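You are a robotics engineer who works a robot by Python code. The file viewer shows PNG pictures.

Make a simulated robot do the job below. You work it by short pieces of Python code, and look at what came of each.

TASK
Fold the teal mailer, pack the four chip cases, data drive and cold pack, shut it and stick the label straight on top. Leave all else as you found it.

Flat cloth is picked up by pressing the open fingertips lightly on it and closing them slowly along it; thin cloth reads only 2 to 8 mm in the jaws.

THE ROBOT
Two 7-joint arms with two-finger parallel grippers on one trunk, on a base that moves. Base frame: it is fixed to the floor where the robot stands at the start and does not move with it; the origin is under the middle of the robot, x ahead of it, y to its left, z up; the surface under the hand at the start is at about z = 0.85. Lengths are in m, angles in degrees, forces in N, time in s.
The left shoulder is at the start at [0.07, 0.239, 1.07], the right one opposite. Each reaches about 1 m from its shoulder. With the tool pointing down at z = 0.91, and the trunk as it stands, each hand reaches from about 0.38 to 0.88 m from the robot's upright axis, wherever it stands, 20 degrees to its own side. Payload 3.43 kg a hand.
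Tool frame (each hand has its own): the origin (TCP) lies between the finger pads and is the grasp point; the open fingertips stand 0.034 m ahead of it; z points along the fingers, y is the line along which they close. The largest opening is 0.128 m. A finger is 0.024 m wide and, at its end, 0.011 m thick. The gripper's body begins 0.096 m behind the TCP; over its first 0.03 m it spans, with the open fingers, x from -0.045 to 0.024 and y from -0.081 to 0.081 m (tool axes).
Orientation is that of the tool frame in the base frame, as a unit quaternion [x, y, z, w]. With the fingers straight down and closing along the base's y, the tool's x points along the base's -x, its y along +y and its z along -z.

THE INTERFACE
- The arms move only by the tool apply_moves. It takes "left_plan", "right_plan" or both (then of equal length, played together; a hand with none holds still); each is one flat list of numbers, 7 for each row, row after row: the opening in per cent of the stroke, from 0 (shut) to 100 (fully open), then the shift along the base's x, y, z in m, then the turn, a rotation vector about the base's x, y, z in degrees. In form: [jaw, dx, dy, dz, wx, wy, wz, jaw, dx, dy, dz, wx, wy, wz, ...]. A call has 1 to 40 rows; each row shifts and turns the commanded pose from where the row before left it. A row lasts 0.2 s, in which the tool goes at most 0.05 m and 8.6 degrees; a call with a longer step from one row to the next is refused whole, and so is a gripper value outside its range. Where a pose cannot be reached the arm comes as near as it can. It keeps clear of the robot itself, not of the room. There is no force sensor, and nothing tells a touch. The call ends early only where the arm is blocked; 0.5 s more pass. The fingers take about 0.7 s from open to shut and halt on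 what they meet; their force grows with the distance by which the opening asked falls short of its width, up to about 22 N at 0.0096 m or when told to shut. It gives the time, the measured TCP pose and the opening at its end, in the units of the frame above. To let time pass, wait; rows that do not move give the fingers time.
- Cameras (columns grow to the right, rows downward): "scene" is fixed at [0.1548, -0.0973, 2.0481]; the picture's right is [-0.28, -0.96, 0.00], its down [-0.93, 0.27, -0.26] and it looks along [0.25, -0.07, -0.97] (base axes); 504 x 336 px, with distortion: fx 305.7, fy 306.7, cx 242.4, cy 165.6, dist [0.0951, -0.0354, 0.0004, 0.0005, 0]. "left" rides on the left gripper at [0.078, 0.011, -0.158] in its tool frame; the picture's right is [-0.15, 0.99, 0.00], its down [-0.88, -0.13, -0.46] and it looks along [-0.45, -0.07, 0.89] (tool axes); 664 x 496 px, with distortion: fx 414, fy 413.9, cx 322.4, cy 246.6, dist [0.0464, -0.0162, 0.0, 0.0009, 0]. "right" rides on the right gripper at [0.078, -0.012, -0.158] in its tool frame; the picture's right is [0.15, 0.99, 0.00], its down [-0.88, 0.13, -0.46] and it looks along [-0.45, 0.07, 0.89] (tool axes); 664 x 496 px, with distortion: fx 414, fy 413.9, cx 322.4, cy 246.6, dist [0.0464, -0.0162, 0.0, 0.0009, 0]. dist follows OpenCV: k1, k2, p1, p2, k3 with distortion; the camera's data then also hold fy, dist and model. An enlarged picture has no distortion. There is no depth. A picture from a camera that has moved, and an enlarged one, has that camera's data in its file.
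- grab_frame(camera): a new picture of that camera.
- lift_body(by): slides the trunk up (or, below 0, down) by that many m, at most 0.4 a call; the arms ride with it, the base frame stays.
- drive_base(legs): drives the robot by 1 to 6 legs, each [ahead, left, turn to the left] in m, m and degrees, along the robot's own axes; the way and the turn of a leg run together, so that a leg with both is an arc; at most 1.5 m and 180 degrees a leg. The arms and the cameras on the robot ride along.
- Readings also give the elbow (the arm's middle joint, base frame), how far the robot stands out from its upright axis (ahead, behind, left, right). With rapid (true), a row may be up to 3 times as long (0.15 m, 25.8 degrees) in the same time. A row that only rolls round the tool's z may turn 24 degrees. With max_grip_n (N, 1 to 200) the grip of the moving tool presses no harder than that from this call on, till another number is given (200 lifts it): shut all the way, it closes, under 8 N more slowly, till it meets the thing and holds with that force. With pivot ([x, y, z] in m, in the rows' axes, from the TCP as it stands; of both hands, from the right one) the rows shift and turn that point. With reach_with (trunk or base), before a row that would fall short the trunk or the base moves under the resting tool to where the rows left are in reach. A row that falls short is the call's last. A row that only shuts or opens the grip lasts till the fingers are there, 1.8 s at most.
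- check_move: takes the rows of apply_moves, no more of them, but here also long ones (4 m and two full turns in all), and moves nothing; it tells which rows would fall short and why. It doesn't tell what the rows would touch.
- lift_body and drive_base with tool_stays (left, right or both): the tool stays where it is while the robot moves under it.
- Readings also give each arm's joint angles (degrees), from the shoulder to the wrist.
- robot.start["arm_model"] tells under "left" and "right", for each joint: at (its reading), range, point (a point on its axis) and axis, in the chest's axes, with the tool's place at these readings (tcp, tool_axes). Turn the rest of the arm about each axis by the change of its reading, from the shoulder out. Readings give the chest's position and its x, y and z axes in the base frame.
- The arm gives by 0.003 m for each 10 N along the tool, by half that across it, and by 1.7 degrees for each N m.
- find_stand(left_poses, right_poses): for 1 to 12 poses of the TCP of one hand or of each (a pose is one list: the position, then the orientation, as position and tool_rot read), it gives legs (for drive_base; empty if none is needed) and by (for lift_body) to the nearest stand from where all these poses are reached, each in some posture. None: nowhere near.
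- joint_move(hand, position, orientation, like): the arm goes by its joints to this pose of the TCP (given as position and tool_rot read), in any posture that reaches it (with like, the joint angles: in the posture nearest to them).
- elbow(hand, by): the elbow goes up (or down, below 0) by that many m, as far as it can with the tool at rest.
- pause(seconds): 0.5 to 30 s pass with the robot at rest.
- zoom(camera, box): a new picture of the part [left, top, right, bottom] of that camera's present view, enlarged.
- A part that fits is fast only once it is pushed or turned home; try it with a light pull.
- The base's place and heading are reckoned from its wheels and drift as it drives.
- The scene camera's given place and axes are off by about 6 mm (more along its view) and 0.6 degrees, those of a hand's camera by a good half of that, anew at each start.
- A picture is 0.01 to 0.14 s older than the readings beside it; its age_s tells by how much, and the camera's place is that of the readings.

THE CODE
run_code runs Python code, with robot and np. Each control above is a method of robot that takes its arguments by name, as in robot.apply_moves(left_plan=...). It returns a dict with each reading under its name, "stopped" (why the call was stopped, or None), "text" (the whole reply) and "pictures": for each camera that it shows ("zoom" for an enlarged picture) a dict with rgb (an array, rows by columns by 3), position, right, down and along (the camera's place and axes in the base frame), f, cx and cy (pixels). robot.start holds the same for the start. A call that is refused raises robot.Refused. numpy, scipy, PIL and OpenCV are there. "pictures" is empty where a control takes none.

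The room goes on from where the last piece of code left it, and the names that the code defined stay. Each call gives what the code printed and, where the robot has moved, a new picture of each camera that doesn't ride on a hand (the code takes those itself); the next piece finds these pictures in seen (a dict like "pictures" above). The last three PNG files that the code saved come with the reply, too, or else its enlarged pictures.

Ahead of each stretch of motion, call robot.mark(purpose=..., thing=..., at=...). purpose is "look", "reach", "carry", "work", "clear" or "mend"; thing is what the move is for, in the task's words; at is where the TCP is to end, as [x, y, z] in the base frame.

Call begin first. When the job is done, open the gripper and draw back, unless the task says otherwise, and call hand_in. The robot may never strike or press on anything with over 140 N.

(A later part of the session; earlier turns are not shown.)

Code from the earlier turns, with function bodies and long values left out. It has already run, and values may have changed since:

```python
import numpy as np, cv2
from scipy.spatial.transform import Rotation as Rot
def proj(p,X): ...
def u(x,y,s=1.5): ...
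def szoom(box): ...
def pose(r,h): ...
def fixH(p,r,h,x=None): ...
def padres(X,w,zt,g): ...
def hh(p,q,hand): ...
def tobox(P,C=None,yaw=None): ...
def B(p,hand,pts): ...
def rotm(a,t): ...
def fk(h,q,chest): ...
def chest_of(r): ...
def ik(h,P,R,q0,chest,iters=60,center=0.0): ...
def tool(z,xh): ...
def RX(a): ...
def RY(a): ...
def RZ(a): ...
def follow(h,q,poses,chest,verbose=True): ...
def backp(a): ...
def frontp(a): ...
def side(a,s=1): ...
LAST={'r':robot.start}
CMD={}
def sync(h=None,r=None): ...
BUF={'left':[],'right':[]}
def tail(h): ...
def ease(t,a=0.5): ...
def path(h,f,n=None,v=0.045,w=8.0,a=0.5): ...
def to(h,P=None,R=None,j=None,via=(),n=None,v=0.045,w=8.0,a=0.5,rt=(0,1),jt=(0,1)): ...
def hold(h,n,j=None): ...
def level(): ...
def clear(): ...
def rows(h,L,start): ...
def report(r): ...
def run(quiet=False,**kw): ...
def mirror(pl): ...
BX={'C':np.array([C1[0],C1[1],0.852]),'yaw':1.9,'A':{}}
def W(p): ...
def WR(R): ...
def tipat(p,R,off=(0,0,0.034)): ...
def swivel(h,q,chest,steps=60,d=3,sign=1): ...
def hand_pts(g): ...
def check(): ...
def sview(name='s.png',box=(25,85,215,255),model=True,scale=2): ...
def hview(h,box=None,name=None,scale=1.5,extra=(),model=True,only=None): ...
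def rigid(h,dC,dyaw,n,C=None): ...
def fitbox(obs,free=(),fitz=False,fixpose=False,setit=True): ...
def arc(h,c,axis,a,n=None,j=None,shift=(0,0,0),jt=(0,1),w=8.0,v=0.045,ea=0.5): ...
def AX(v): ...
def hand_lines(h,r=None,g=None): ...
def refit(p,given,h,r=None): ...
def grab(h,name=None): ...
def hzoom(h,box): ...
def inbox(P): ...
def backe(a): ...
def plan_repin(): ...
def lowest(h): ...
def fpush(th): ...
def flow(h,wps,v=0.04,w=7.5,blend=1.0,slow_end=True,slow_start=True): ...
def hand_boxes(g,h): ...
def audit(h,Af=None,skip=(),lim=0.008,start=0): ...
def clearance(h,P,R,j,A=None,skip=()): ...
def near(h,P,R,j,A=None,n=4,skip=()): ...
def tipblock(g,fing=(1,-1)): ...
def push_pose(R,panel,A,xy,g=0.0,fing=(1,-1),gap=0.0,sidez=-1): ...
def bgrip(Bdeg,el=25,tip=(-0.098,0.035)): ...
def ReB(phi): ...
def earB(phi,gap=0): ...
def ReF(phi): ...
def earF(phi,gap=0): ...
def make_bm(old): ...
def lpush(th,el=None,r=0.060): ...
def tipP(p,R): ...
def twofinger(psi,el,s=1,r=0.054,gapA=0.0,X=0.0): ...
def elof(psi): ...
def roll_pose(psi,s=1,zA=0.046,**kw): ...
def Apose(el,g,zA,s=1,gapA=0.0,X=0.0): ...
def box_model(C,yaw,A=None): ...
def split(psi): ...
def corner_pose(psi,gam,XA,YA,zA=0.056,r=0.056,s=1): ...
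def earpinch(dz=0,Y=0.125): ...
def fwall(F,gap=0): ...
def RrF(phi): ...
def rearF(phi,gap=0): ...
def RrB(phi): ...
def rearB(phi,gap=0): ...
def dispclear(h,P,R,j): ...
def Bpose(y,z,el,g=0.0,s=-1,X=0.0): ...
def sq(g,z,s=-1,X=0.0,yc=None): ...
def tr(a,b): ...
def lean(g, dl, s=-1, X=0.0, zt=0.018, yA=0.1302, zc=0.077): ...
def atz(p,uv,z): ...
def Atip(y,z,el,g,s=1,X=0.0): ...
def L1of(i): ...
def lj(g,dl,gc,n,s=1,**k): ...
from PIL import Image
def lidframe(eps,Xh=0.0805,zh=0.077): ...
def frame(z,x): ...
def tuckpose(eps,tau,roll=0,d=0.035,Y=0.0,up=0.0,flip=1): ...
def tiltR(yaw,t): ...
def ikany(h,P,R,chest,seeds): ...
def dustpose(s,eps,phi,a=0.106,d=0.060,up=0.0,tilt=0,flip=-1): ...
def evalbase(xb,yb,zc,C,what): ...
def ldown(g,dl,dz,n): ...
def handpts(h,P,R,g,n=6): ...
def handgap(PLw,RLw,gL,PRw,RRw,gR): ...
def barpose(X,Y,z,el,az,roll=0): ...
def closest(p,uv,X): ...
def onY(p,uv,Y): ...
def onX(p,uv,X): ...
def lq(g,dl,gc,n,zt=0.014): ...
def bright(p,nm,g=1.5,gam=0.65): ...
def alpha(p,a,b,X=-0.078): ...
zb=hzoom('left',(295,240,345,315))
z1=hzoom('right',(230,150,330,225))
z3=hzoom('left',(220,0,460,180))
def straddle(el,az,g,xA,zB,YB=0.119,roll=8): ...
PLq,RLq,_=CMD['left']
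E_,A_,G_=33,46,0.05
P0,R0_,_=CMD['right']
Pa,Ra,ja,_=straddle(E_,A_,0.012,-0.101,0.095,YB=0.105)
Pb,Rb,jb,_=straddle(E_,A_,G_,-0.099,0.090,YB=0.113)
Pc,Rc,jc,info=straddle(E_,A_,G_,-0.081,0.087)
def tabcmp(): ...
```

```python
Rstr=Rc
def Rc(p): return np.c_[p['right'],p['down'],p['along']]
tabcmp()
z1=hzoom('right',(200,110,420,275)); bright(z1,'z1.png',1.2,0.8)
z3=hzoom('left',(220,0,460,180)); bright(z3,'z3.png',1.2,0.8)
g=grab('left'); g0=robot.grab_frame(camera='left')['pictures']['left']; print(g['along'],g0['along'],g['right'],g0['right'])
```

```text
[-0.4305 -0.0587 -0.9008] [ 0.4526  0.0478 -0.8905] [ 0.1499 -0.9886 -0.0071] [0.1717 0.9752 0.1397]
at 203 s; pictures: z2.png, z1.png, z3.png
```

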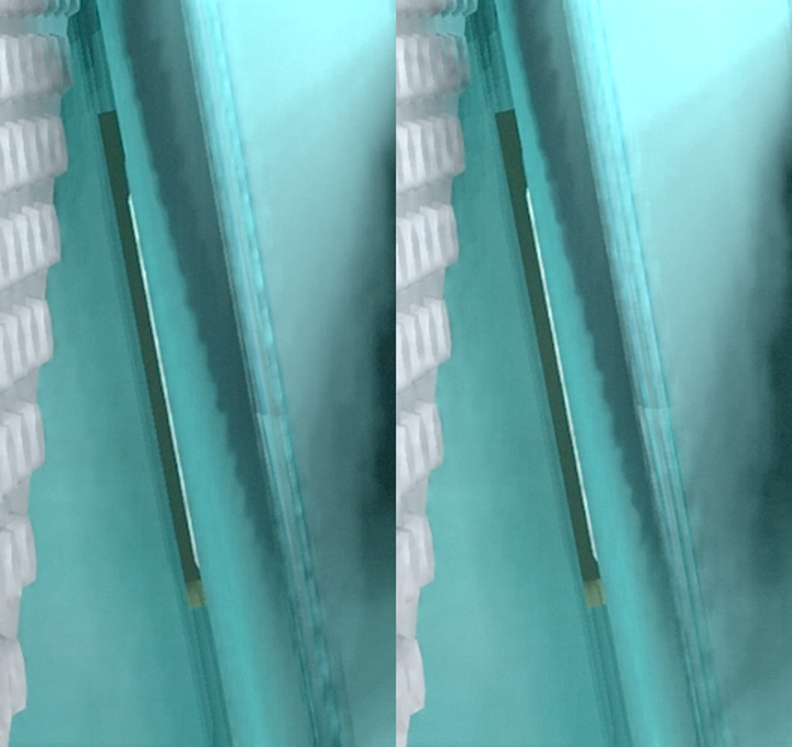

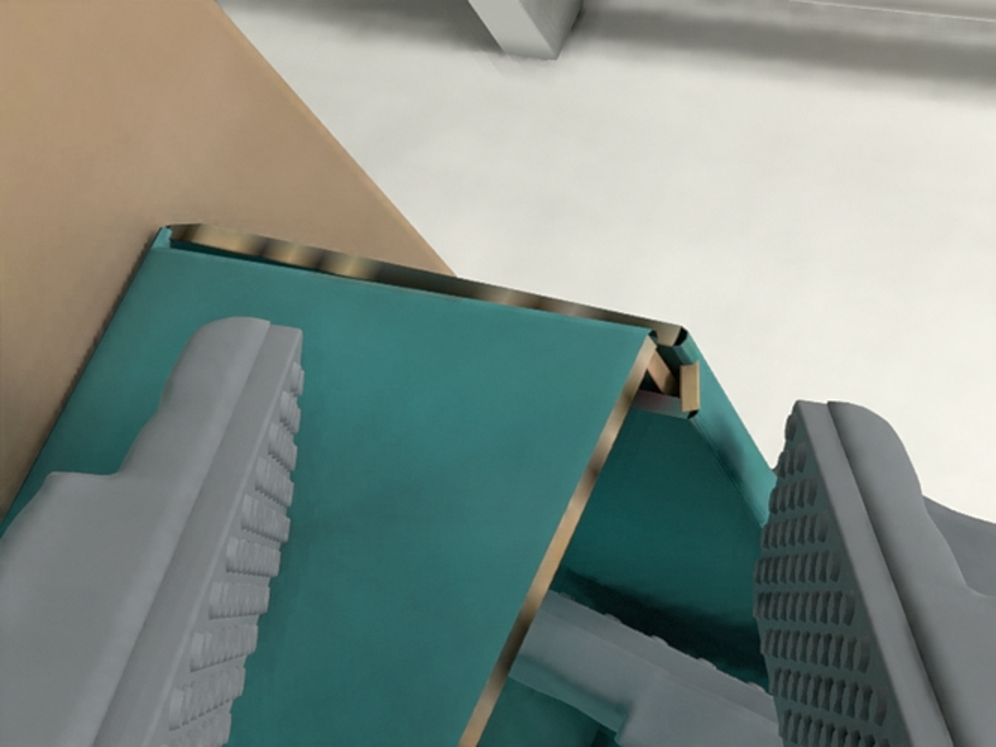

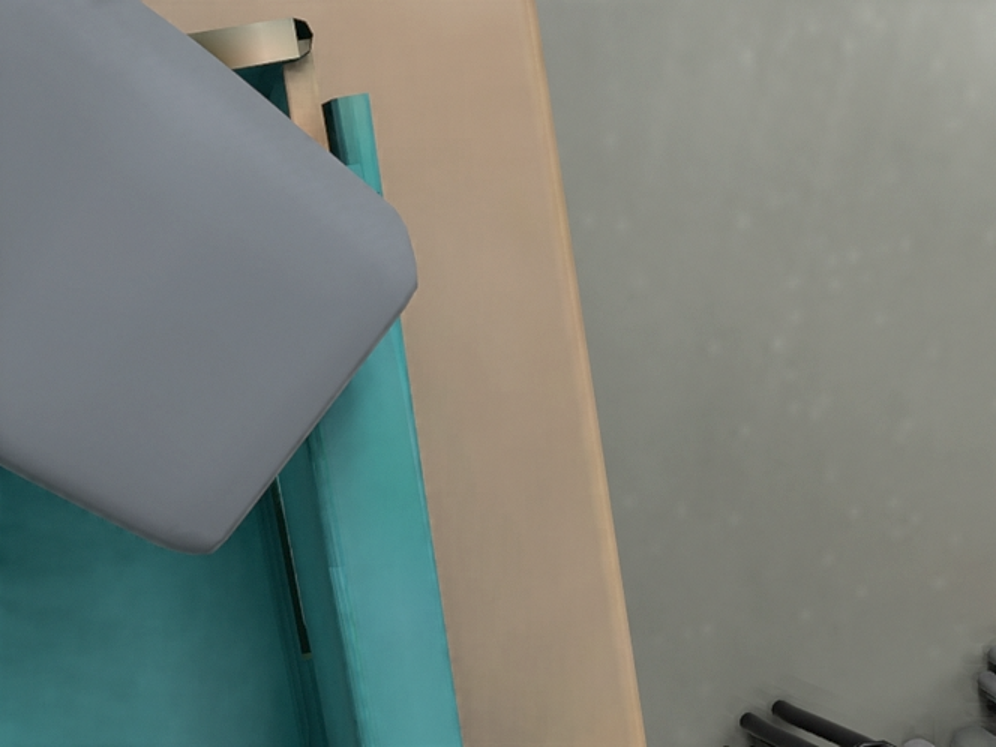

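```python
def Rc(p): return np.array([p['right'],p['down'],p['along']],float)
g=grab('left'); print(g['along'],g0['along'],g['right'],g0['right'])
z1=hzoom('right',(200,110,420,275)); z3=hzoom('left',(220,0,460,180))
obs=[(z1,u(163,228),'base',(-0.0835,0.129)),(z1,u(648,336),'F',(-0.157,0.1245,-0.001)),(z1,u(463,747),'F',(-0.157,0.085,-0.001)),(z1,u(672,345),'L1',(-0.082,0.2035,0.001))]
print(np.round(onY(z1,u(163,228),0.129),4),np.round(onY(z1,u(158,247),0.125),4),np.round(onY(z1,u(648,336),0.1245),4),np.round(atz(z1,u(163,228),0.0),4),np.round(atz(z1,u(648,336),0.076),4),np.round(atz(z1,u(463,747),0.076),4),np.round(atz(z1,u(0,530),0.0),4))
P,R=pose(LAST['r'],'right'); print([np.round(inbox(P+R.apply([x,y,0.034])),4) for y in(-0.0252,0.0252) for x in(-0.012,0.012)])
print(np.round(atz(z3,u(293,19),0.076),4),np.round(atz(z3,u(296,60),0.076),4),np.round(atz(z3,u(350,96),0.077),4))
zz=hzoom('right',(330,170,390,215)); bright(zz,'z1.png',1.2,0.8)
```

```text
[ 0.4482  0.049  -0.8927] [ 0.4526  0.0478 -0.8905] [0.173  0.9748 0.1406] [0.1717 0.9752 0.1397]
[-0.0851  0.129   0.0085] [-0.0882  0.125   0.0124] [-0.0923  0.1245  0.0812] [-0.0769  0.1329  0.    ] [-0.0836  0.1286  0.076 ] [-0.0836  0.0814  0.076 ] [-0.0775  0.089   0.    ]
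[array([-0.0831,  0.097 ,  0.0449]), array([-0.0989,  0.1148,  0.0478]), array([-0.059 ,  0.1117,  0.0866]), array([-0.0748,  0.1294,  0.0895])]
[-0.0839  0.128   0.076 ] [-0.0815  0.1278  0.076 ] [-0.0788  0.1309  0.077 ]
at 203 s; pictures: z1.png
```

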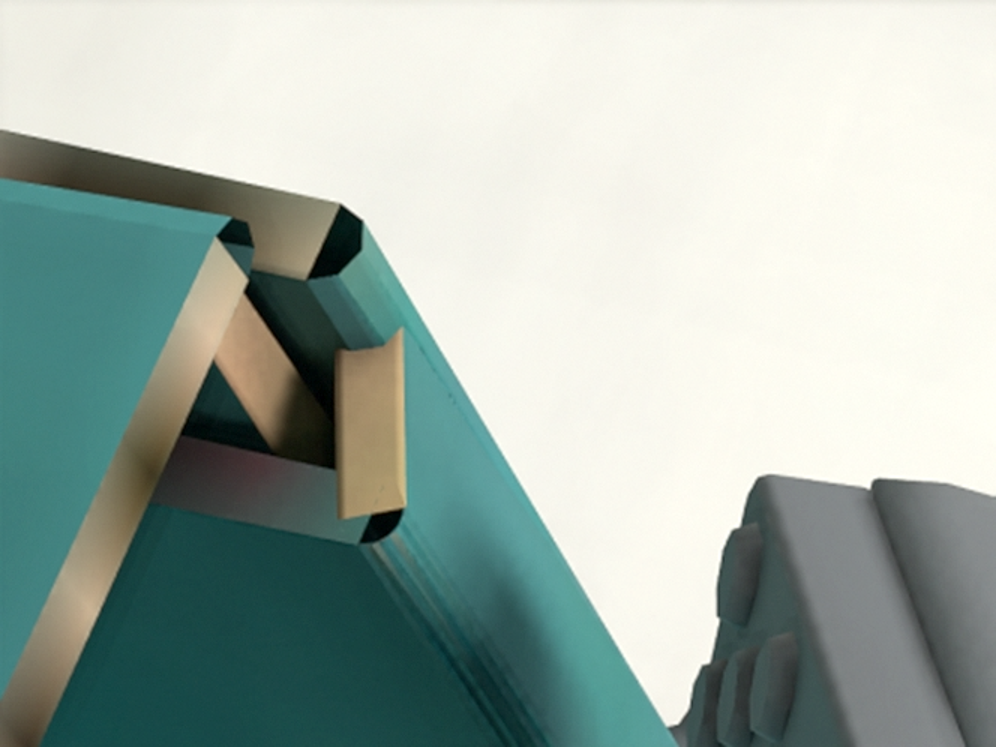

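```python
clear()
P,R,j=CMD['right']
to('right',P+AX([0.0055,0.002,0]),R,j,n=3); hold('right',1)
assert check()
robot.mark(purpose="mend",thing="teal mailer: front wall upright",at=[float(v) for v in BUF['right'][-1][0]])
r=run()
tabcmp()
z1=hzoom('right',(320,175,400,235)); bright(z1,'z1.png',1.2,0.8)
z3=hzoom('left',(220,0,460,180)); bright(z3,'z3.png',1.2,0.8)
```

```text
4 rows; every row is in reach
left pos [0.5408 0.4117 0.8994] err mm [4.2 1.  1.9] rot err [-0.7 -0.3 -0.1] open 0.0176 q [85.7, 23.1, -95.7, 92.8, 82.3, -90.4, 68.9] elb [0.3909, 0.6817, 1.1807]
right pos [0.4396 0.3808 0.9362] err mm [-4.9  0.9  0.9] rot err [-0.2  0.7  0.2] open 0.0512 q [48.5, 23.0, -71.0, 130.7, -161.9, 74.1, -34.9] elb [0.2948, -0.0732, 0.9527]
t 203.7 stopped None
at 204 s; pictures: scene, z2.png, z1.png, z3.png
```

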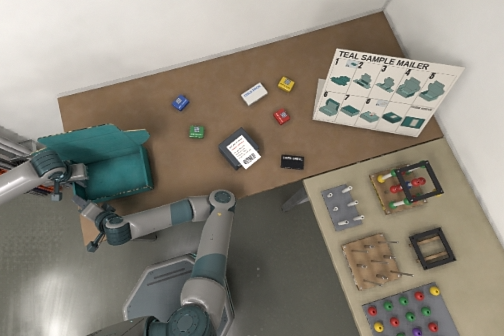

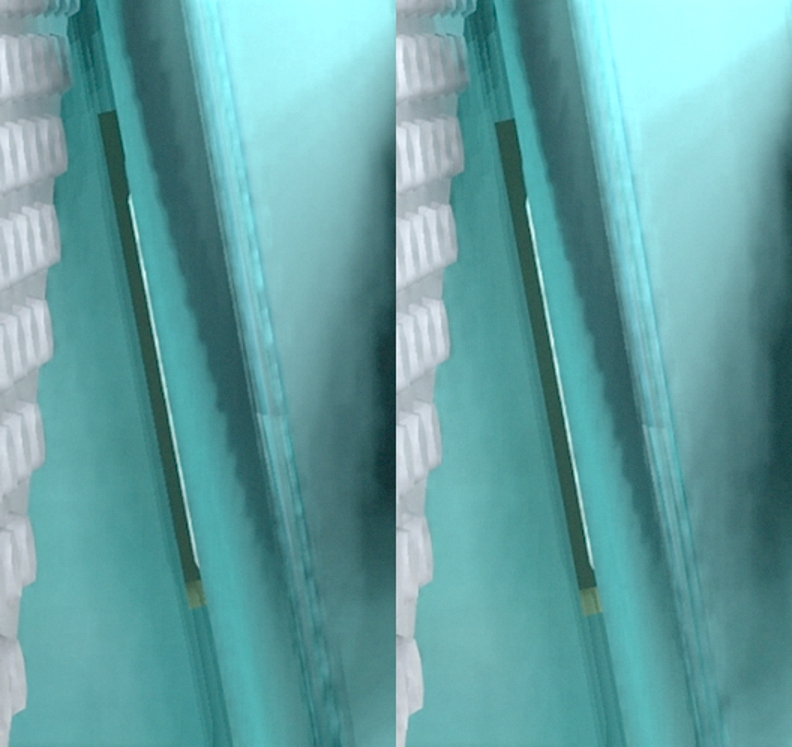

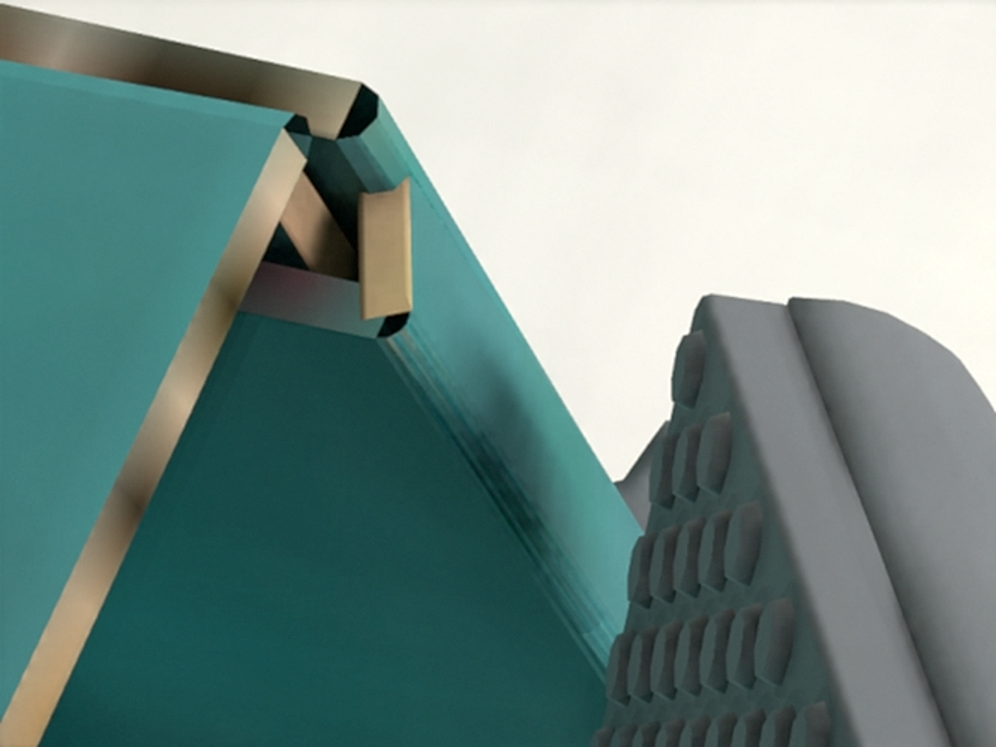

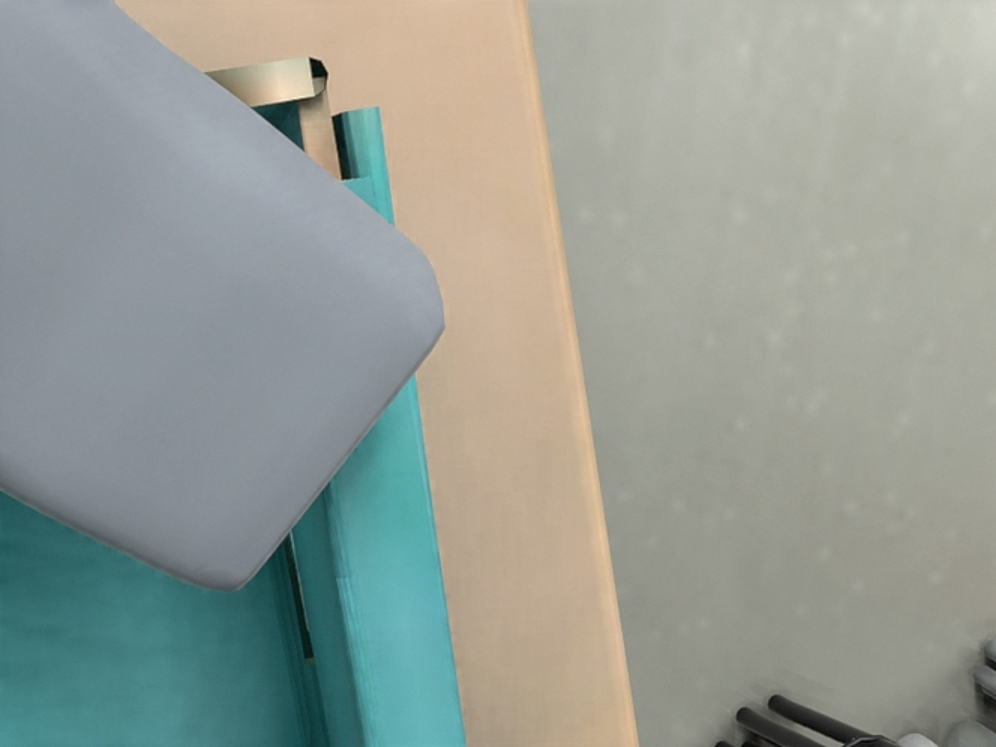

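```python
clear()
P,R,j=CMD['right']
flow('right',[(P+AX([0,0,-0.007]),R,0.049/0.00128,2),(P+AX([0.001,-0.005,-0.016]),R,0.046/0.00128,4)],blend=0.5); hold('right',2)
assert check()
robot.mark(purpose="work",thing="teal mailer: left inner wall, press down",at=[float(v) for v in BUF['right'][-1][0]])
r=run()
tabcmp()
z1=hzoom('right',(335,180,415,240)); bright(z1,'z1.png',1.2,0.8)
z3=hzoom('left',(220,0,460,180)); bright(z3,'z3.png',1.2,0.8)
```

```text
9 rows; every row is in reach
left pos [0.5395 0.4114 0.8975] err mm [2.9 0.7 0. ] rot err [-0.9 -0.2  0.1] open 0.0176 q [85.6, 23.1, -95.8, 92.9, 82.2, -90.3, 69.1] elb [0.3914, 0.6804, 1.1797]
right pos [0.4419 0.3782 0.9266] err mm [-3.4  3.3  7.3] rot err [1.3 0.  0.6] open 0.0498 q [46.6, 24.4, -71.2, 130.0, -163.8, 70.1, -35.3] elb [0.2839, -0.0862, 0.9454]
t 205.9 stopped None
at 206 s; pictures: scene, z2.png, z1.png, z3.png
```

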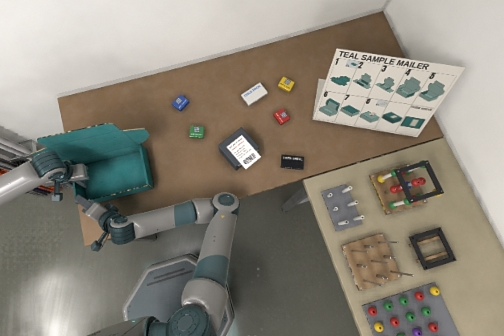

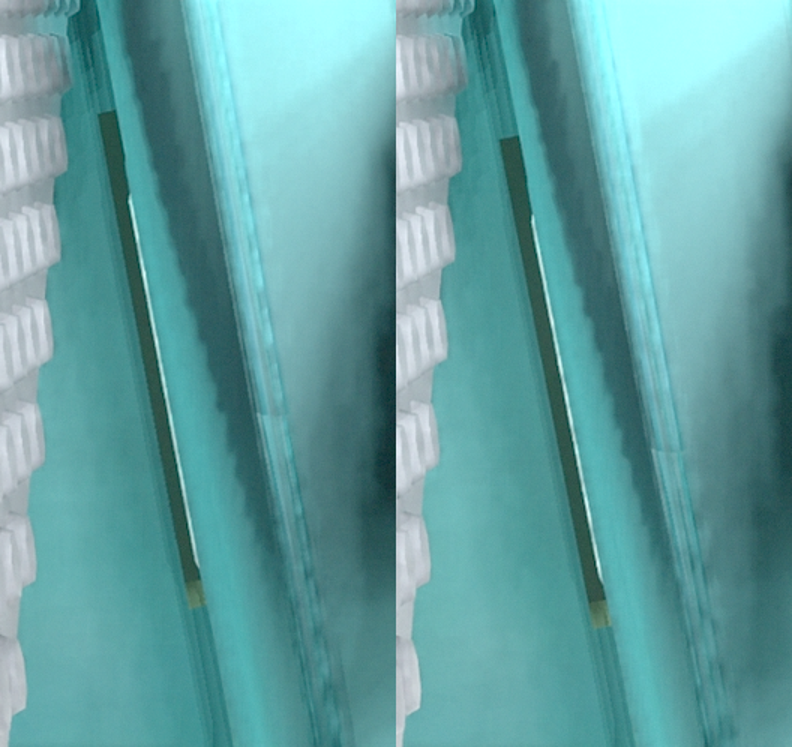

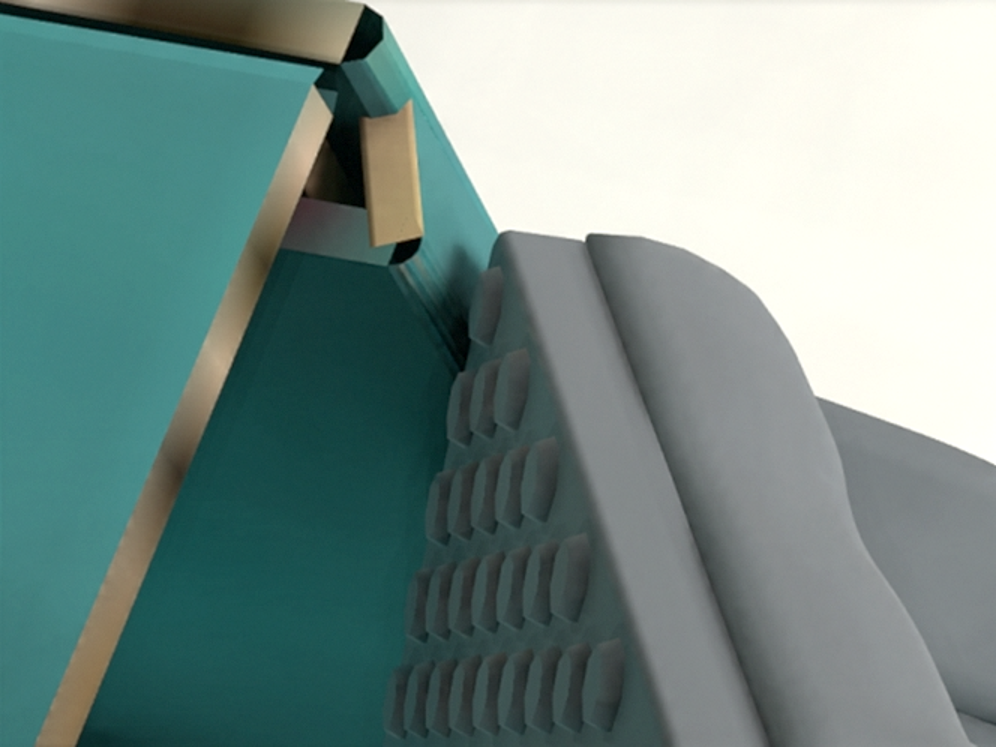

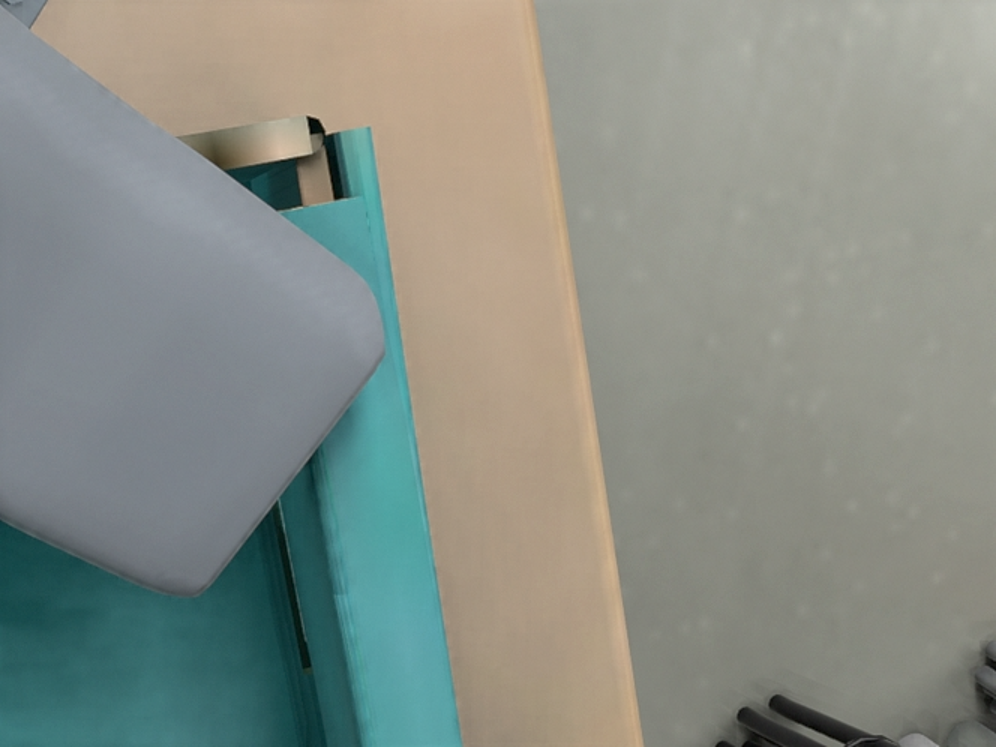

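```python
g=grab('right'); bright(g,'r.png',1.3,0.7)
print(proj(g,W([0.08,0.125,0.078])),proj(g,W([0.08,-0.125,0.078])))
s=szoom((130,141,154,161)); bright(s,'zA.png',1.4,0.7)
s2=szoom((70,155,94,173)); bright(s2,'zB.png',1.6,0.65)
```

```text
[420.4139 294.3798] [292.6106 667.9301]
at 206 s; pictures: r.png, zA.png, zB.png
```

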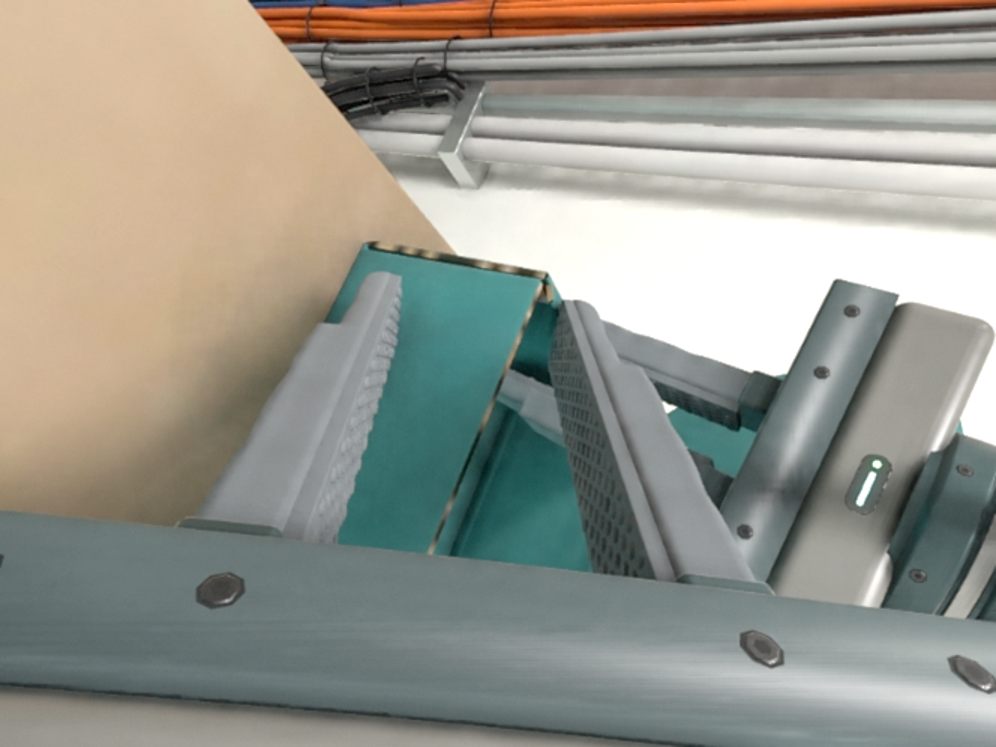

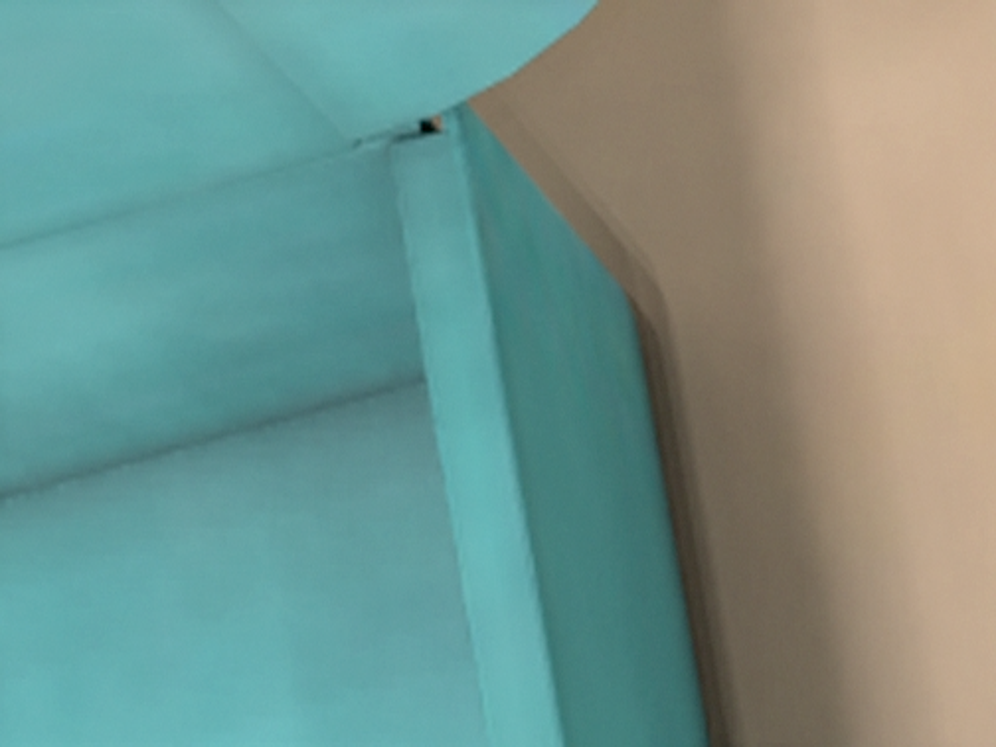

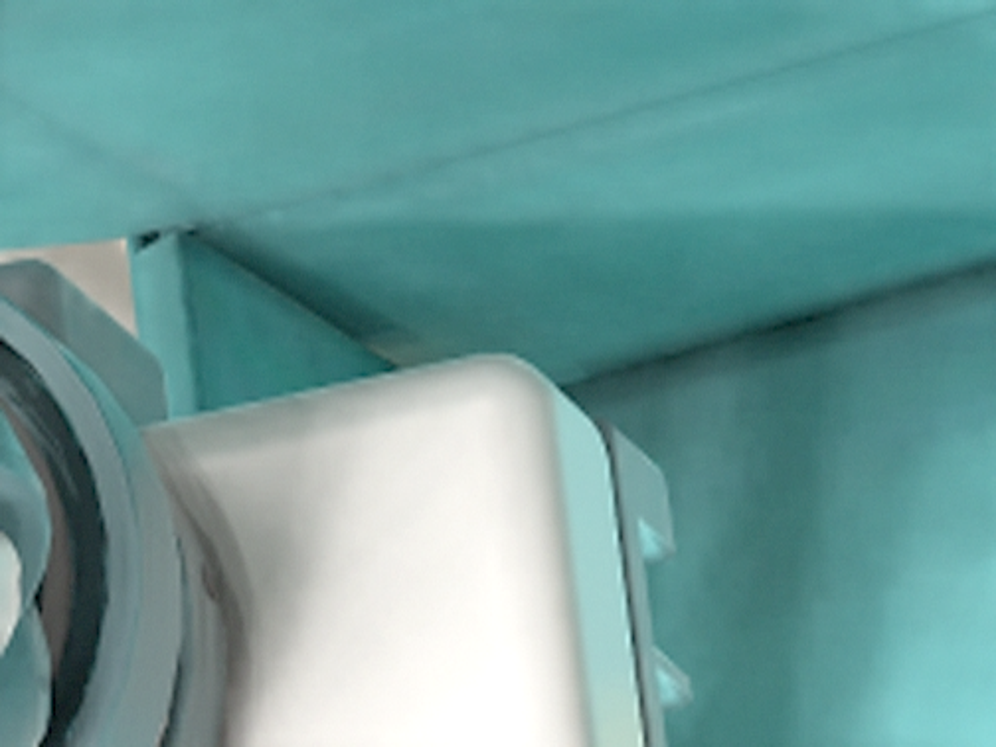

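```python
clear()
Pdown,Rd,jd=CMD['right']
Pup=Pdown+AX([-0.004,0.004,0.013])
to('right',Pup,Rd,0.048/0.00128,n=3)
hold('left',2); P,R,_=CMD['left']; flow('left',[(P+AX([0,-0.0008,0]),R,0.0188/0.00128,1.5)],blend=0.3); hold('left',2)
assert check()
robot.mark(purpose="mend",thing="teal mailer: left inner wall tabs",at=[float(v) for v in Pup])
r=run()
tabcmp()
z1=hzoom('right',(320,175,400,235)); bright(z1,'z1.png',1.2,0.8)
z3=hzoom('left',(220,0,460,180)); bright(z3,'z3.png',1.2,0.8)
```

```text
6 rows; every row is in reach
left pos [0.5379 0.4118 0.8972] err mm [ 1.4  1.9 -0.3] rot err [-0.3  0.1  0. ] open 0.0196 q [85.9, 22.7, -95.8, 93.0, 82.6, -91.0, 69.5] elb [0.3903, 0.6784, 1.1803]
right pos [0.4396 0.3813 0.9353] err mm [-1.8  2.3  3. ] rot err [0.1 0.2 0.1] open 0.0479 q [48.5, 23.2, -71.6, 130.7, -162.8, 73.4, -34.5] elb [0.2977, -0.0741, 0.9494]
t 207.6 stopped None
at 208 s; pictures: scene, z2.png, z1.png, z3.png
```

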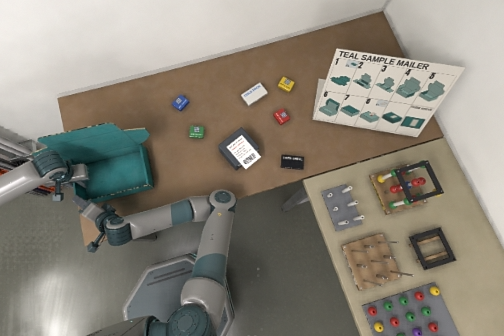

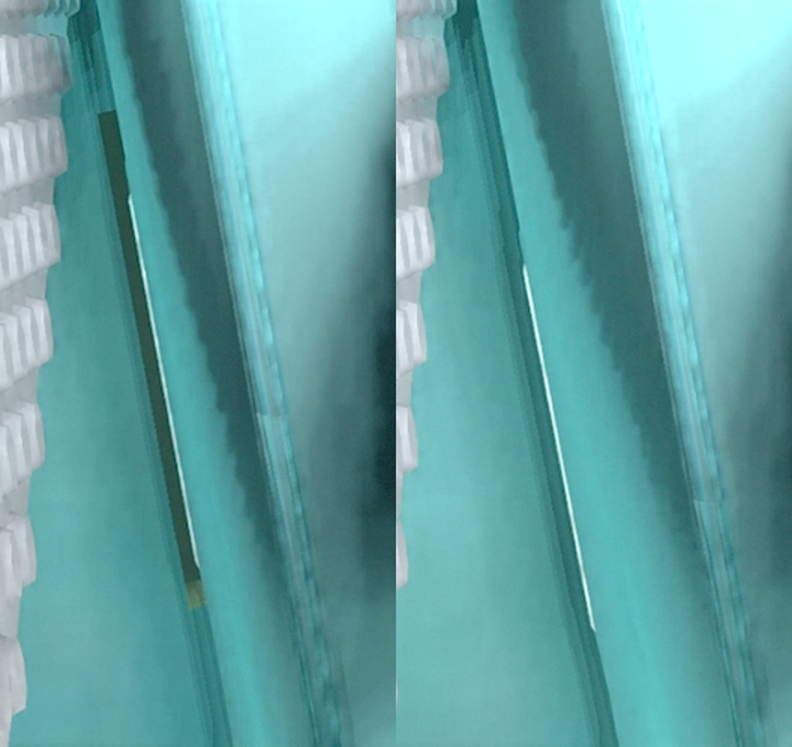

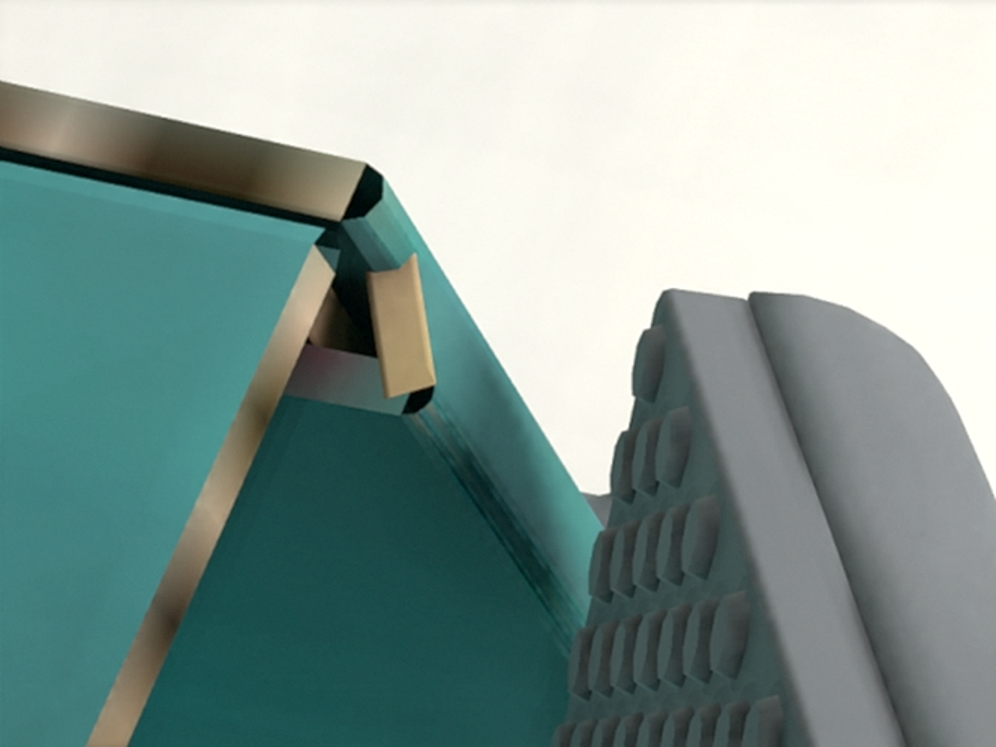

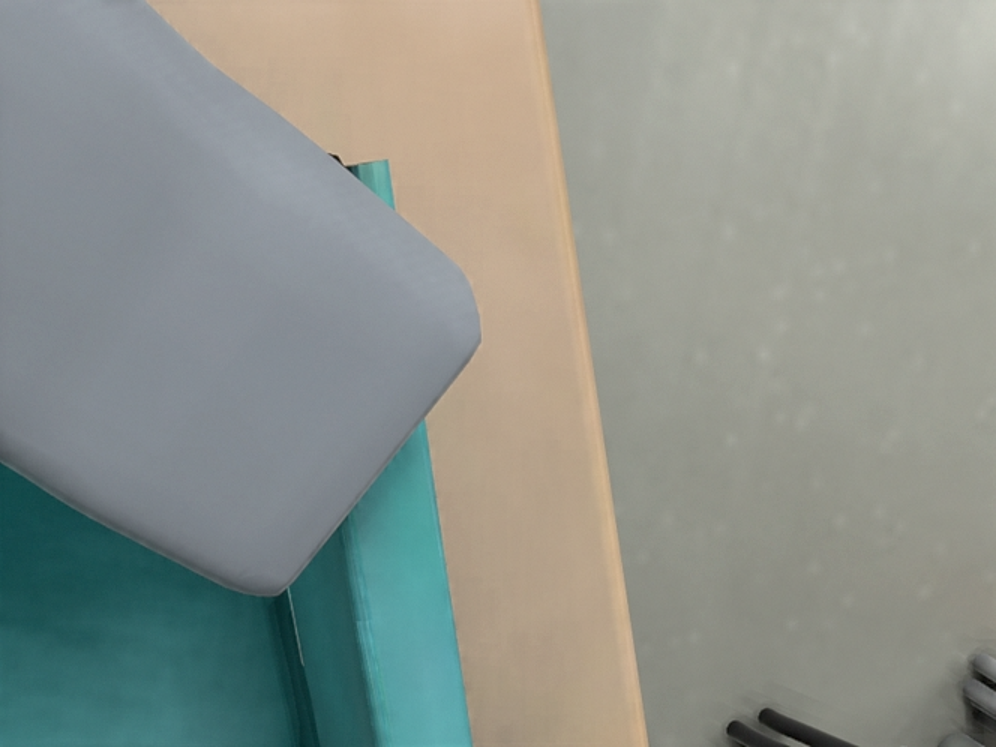

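```python
print(alpha(z1,(369,272),(387,397)))
clear()
to('right',Pdown+AX([-0.001,0.001,0.001]),Rd,0.046/0.00128,n=4); hold('right',1)
robot.mark(purpose="work",thing="teal mailer: left inner wall, press down",at=[float(v) for v in BUF['right'][-1][0]])
assert check(); r=run()
z0=hzoom('right',(335,180,415,240)); bright(z0,'z0.png',1.2,0.8); zb=hzoom('left',(295,240,345,315))
P,R,_=CMD['left']; flow('left',[(P+AX([0,0.0008,0]),R,0.008/0.00128,5)],blend=0.3); hold('left',2)
assert check(); r=run()
tabcmp()
z1=hzoom('right',(335,180,415,240)); bright(z1,'z1.png',1.2,0.8)
```

```text
(array([ 0. , -4.8,  2.9]), 30.9)
5 rows; every row is in reach
left pos [0.5377 0.4122 0.8972] err mm [ 1.2  2.3 -0.3] rot err [-0.3  0.1  0. ] open 0.0195 q [85.8, 22.7, -95.8, 92.8, 82.5, -91.0, 69.4] elb [0.3917, 0.6808, 1.1804]
right pos [0.4428 0.3773 0.9275] err mm [-1.6  1.4  7.2] rot err [ 0.7 -0.8  0.2] open 0.0482 q [47.2, 24.4, -71.8, 130.2, -164.5, 70.8, -34.9] elb [0.2871, -0.0864, 0.9455]
t 209.0 stopped None
8 rows; every row is in reach
left pos [0.5378 0.4123 0.8976] err mm [1.2 1.6 0.1] rot err [-2.2  0.1  0. ] open 0.0152 q [85.4, 23.8, -95.0, 93.4, 82.8, -89.8, 68.8] elb [0.3874, 0.6846, 1.1746]
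right pos [0.4428 0.3775 0.9273] err mm [-1.6  1.6  7. ] rot err [ 0.7 -0.8  0.2] open 0.0481 q [47.1, 24.3, -71.8, 130.2, -164.7, 70.8, -34.9] elb [0.2872, -0.0863, 0.9428]
t 211.2 stopped None
at 211 s; pictures: scene, z0.png, z2.png, z1.png
```

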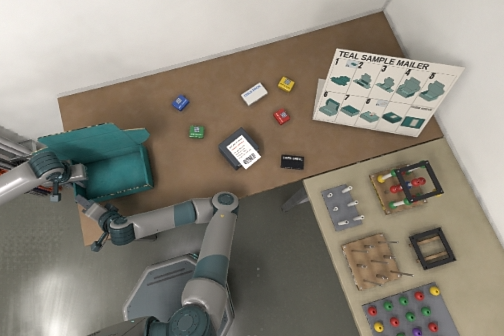

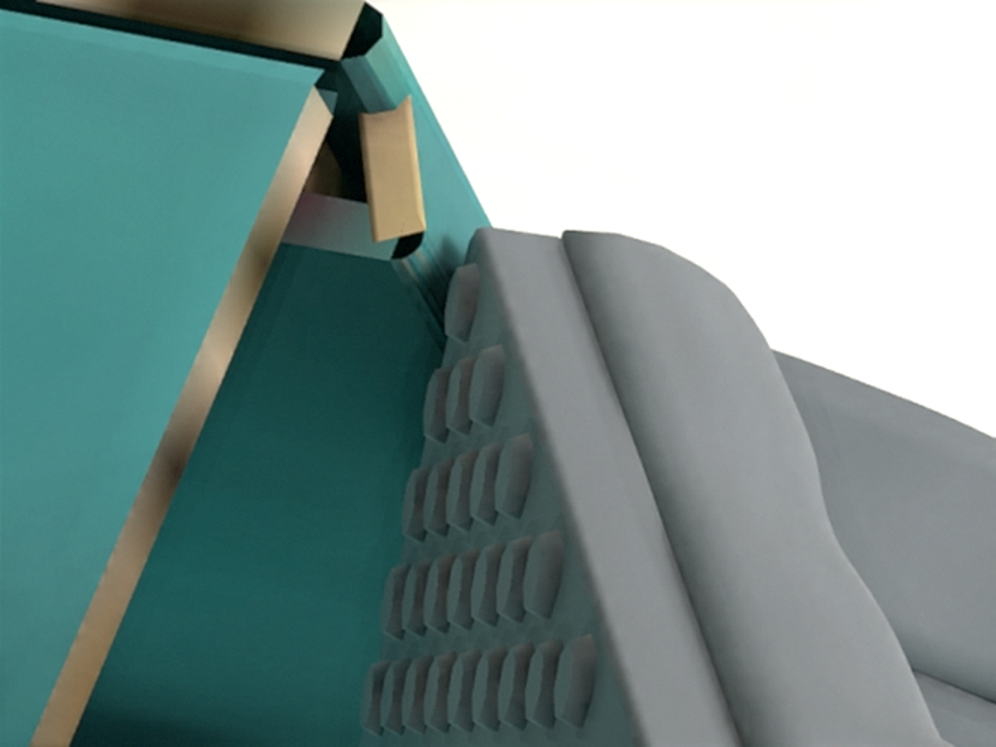

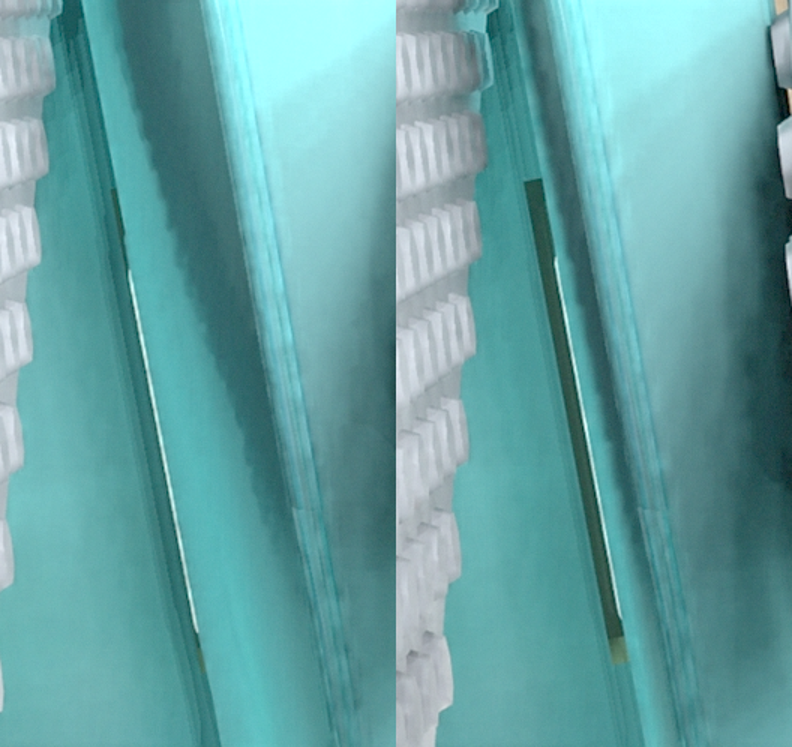

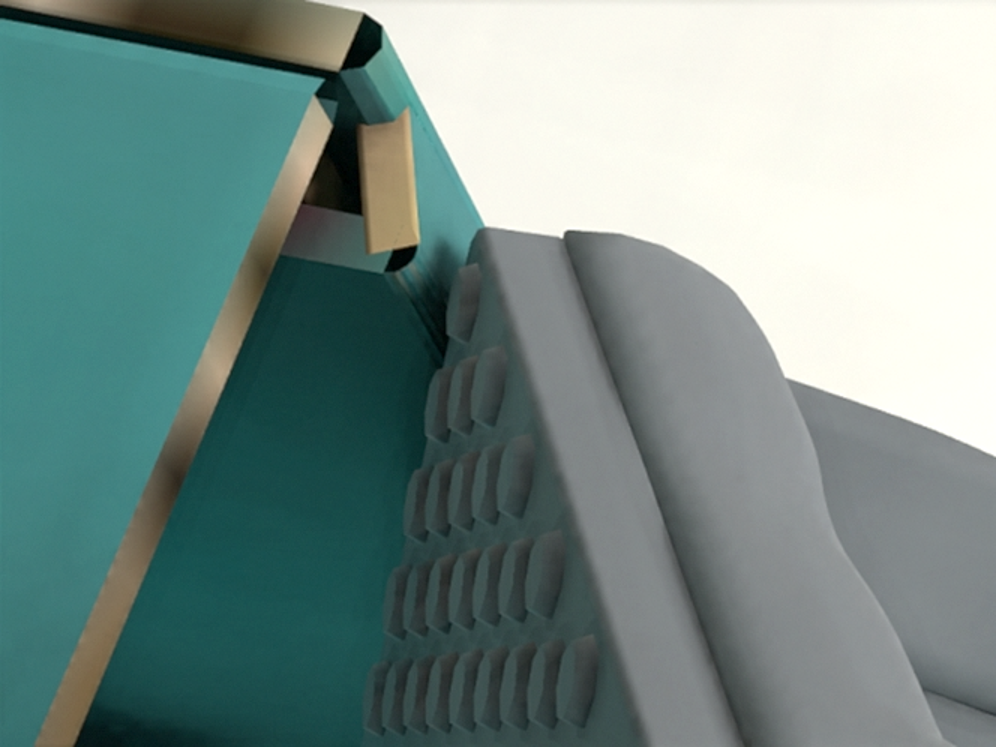

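```python
print(alpha(z0,(360,115),(375,240)),alpha(z1,(358,125),(367,253)))
clear()
P,R,_=CMD['left']; flow('left',[(P,R,0.0165/0.00128,2)],blend=0.3)
Pq,Rd,_=CMD['right']
hold('right',2); to('right',Pq+AX([-0.001,-0.005,-0.009]),Rd,0.041/0.00128,n=6); hold('right',2)
robot.mark(purpose="work",thing="teal mailer: left inner wall, press down",at=[float(v) for v in BUF['right'][-1][0]])
assert check(); r=run()
tabcmp()
z1=hzoom('right',(335,180,415,240)); bright(z1,'z1.png',1.2,0.8)
z3=hzoom('left',(220,0,460,180)); bright(z3,'z3.png',1.2,0.8)
```

```text
(array([-0. , -4.8,  2.5]), 28.1) (array([ 0. , -4.9,  2.4]), 25.7)
10 rows; every row is in reach
left pos [0.5362 0.4116 0.8982] err mm [-0.4  0.9  0.7] rot err [-0.6 -0.1 -0. ] open 0.018 q [85.7, 22.9, -95.6, 92.9, 82.3, -90.7, 69.2] elb [0.3903, 0.6794, 1.1788]
right pos [0.4433 0.3716 0.9188] err mm [0.1 0.7 7.5] rot err [1.2 0.1 0.2] open 0.0437 q [40.3, 23.3, -64.9, 129.8, -163.7, 71.0, -42.1] elb [0.258, -0.0771, 0.9115]
t 213.4 stopped None
at 213 s; pictures: scene, z2.png, z1.png, z3.png
```

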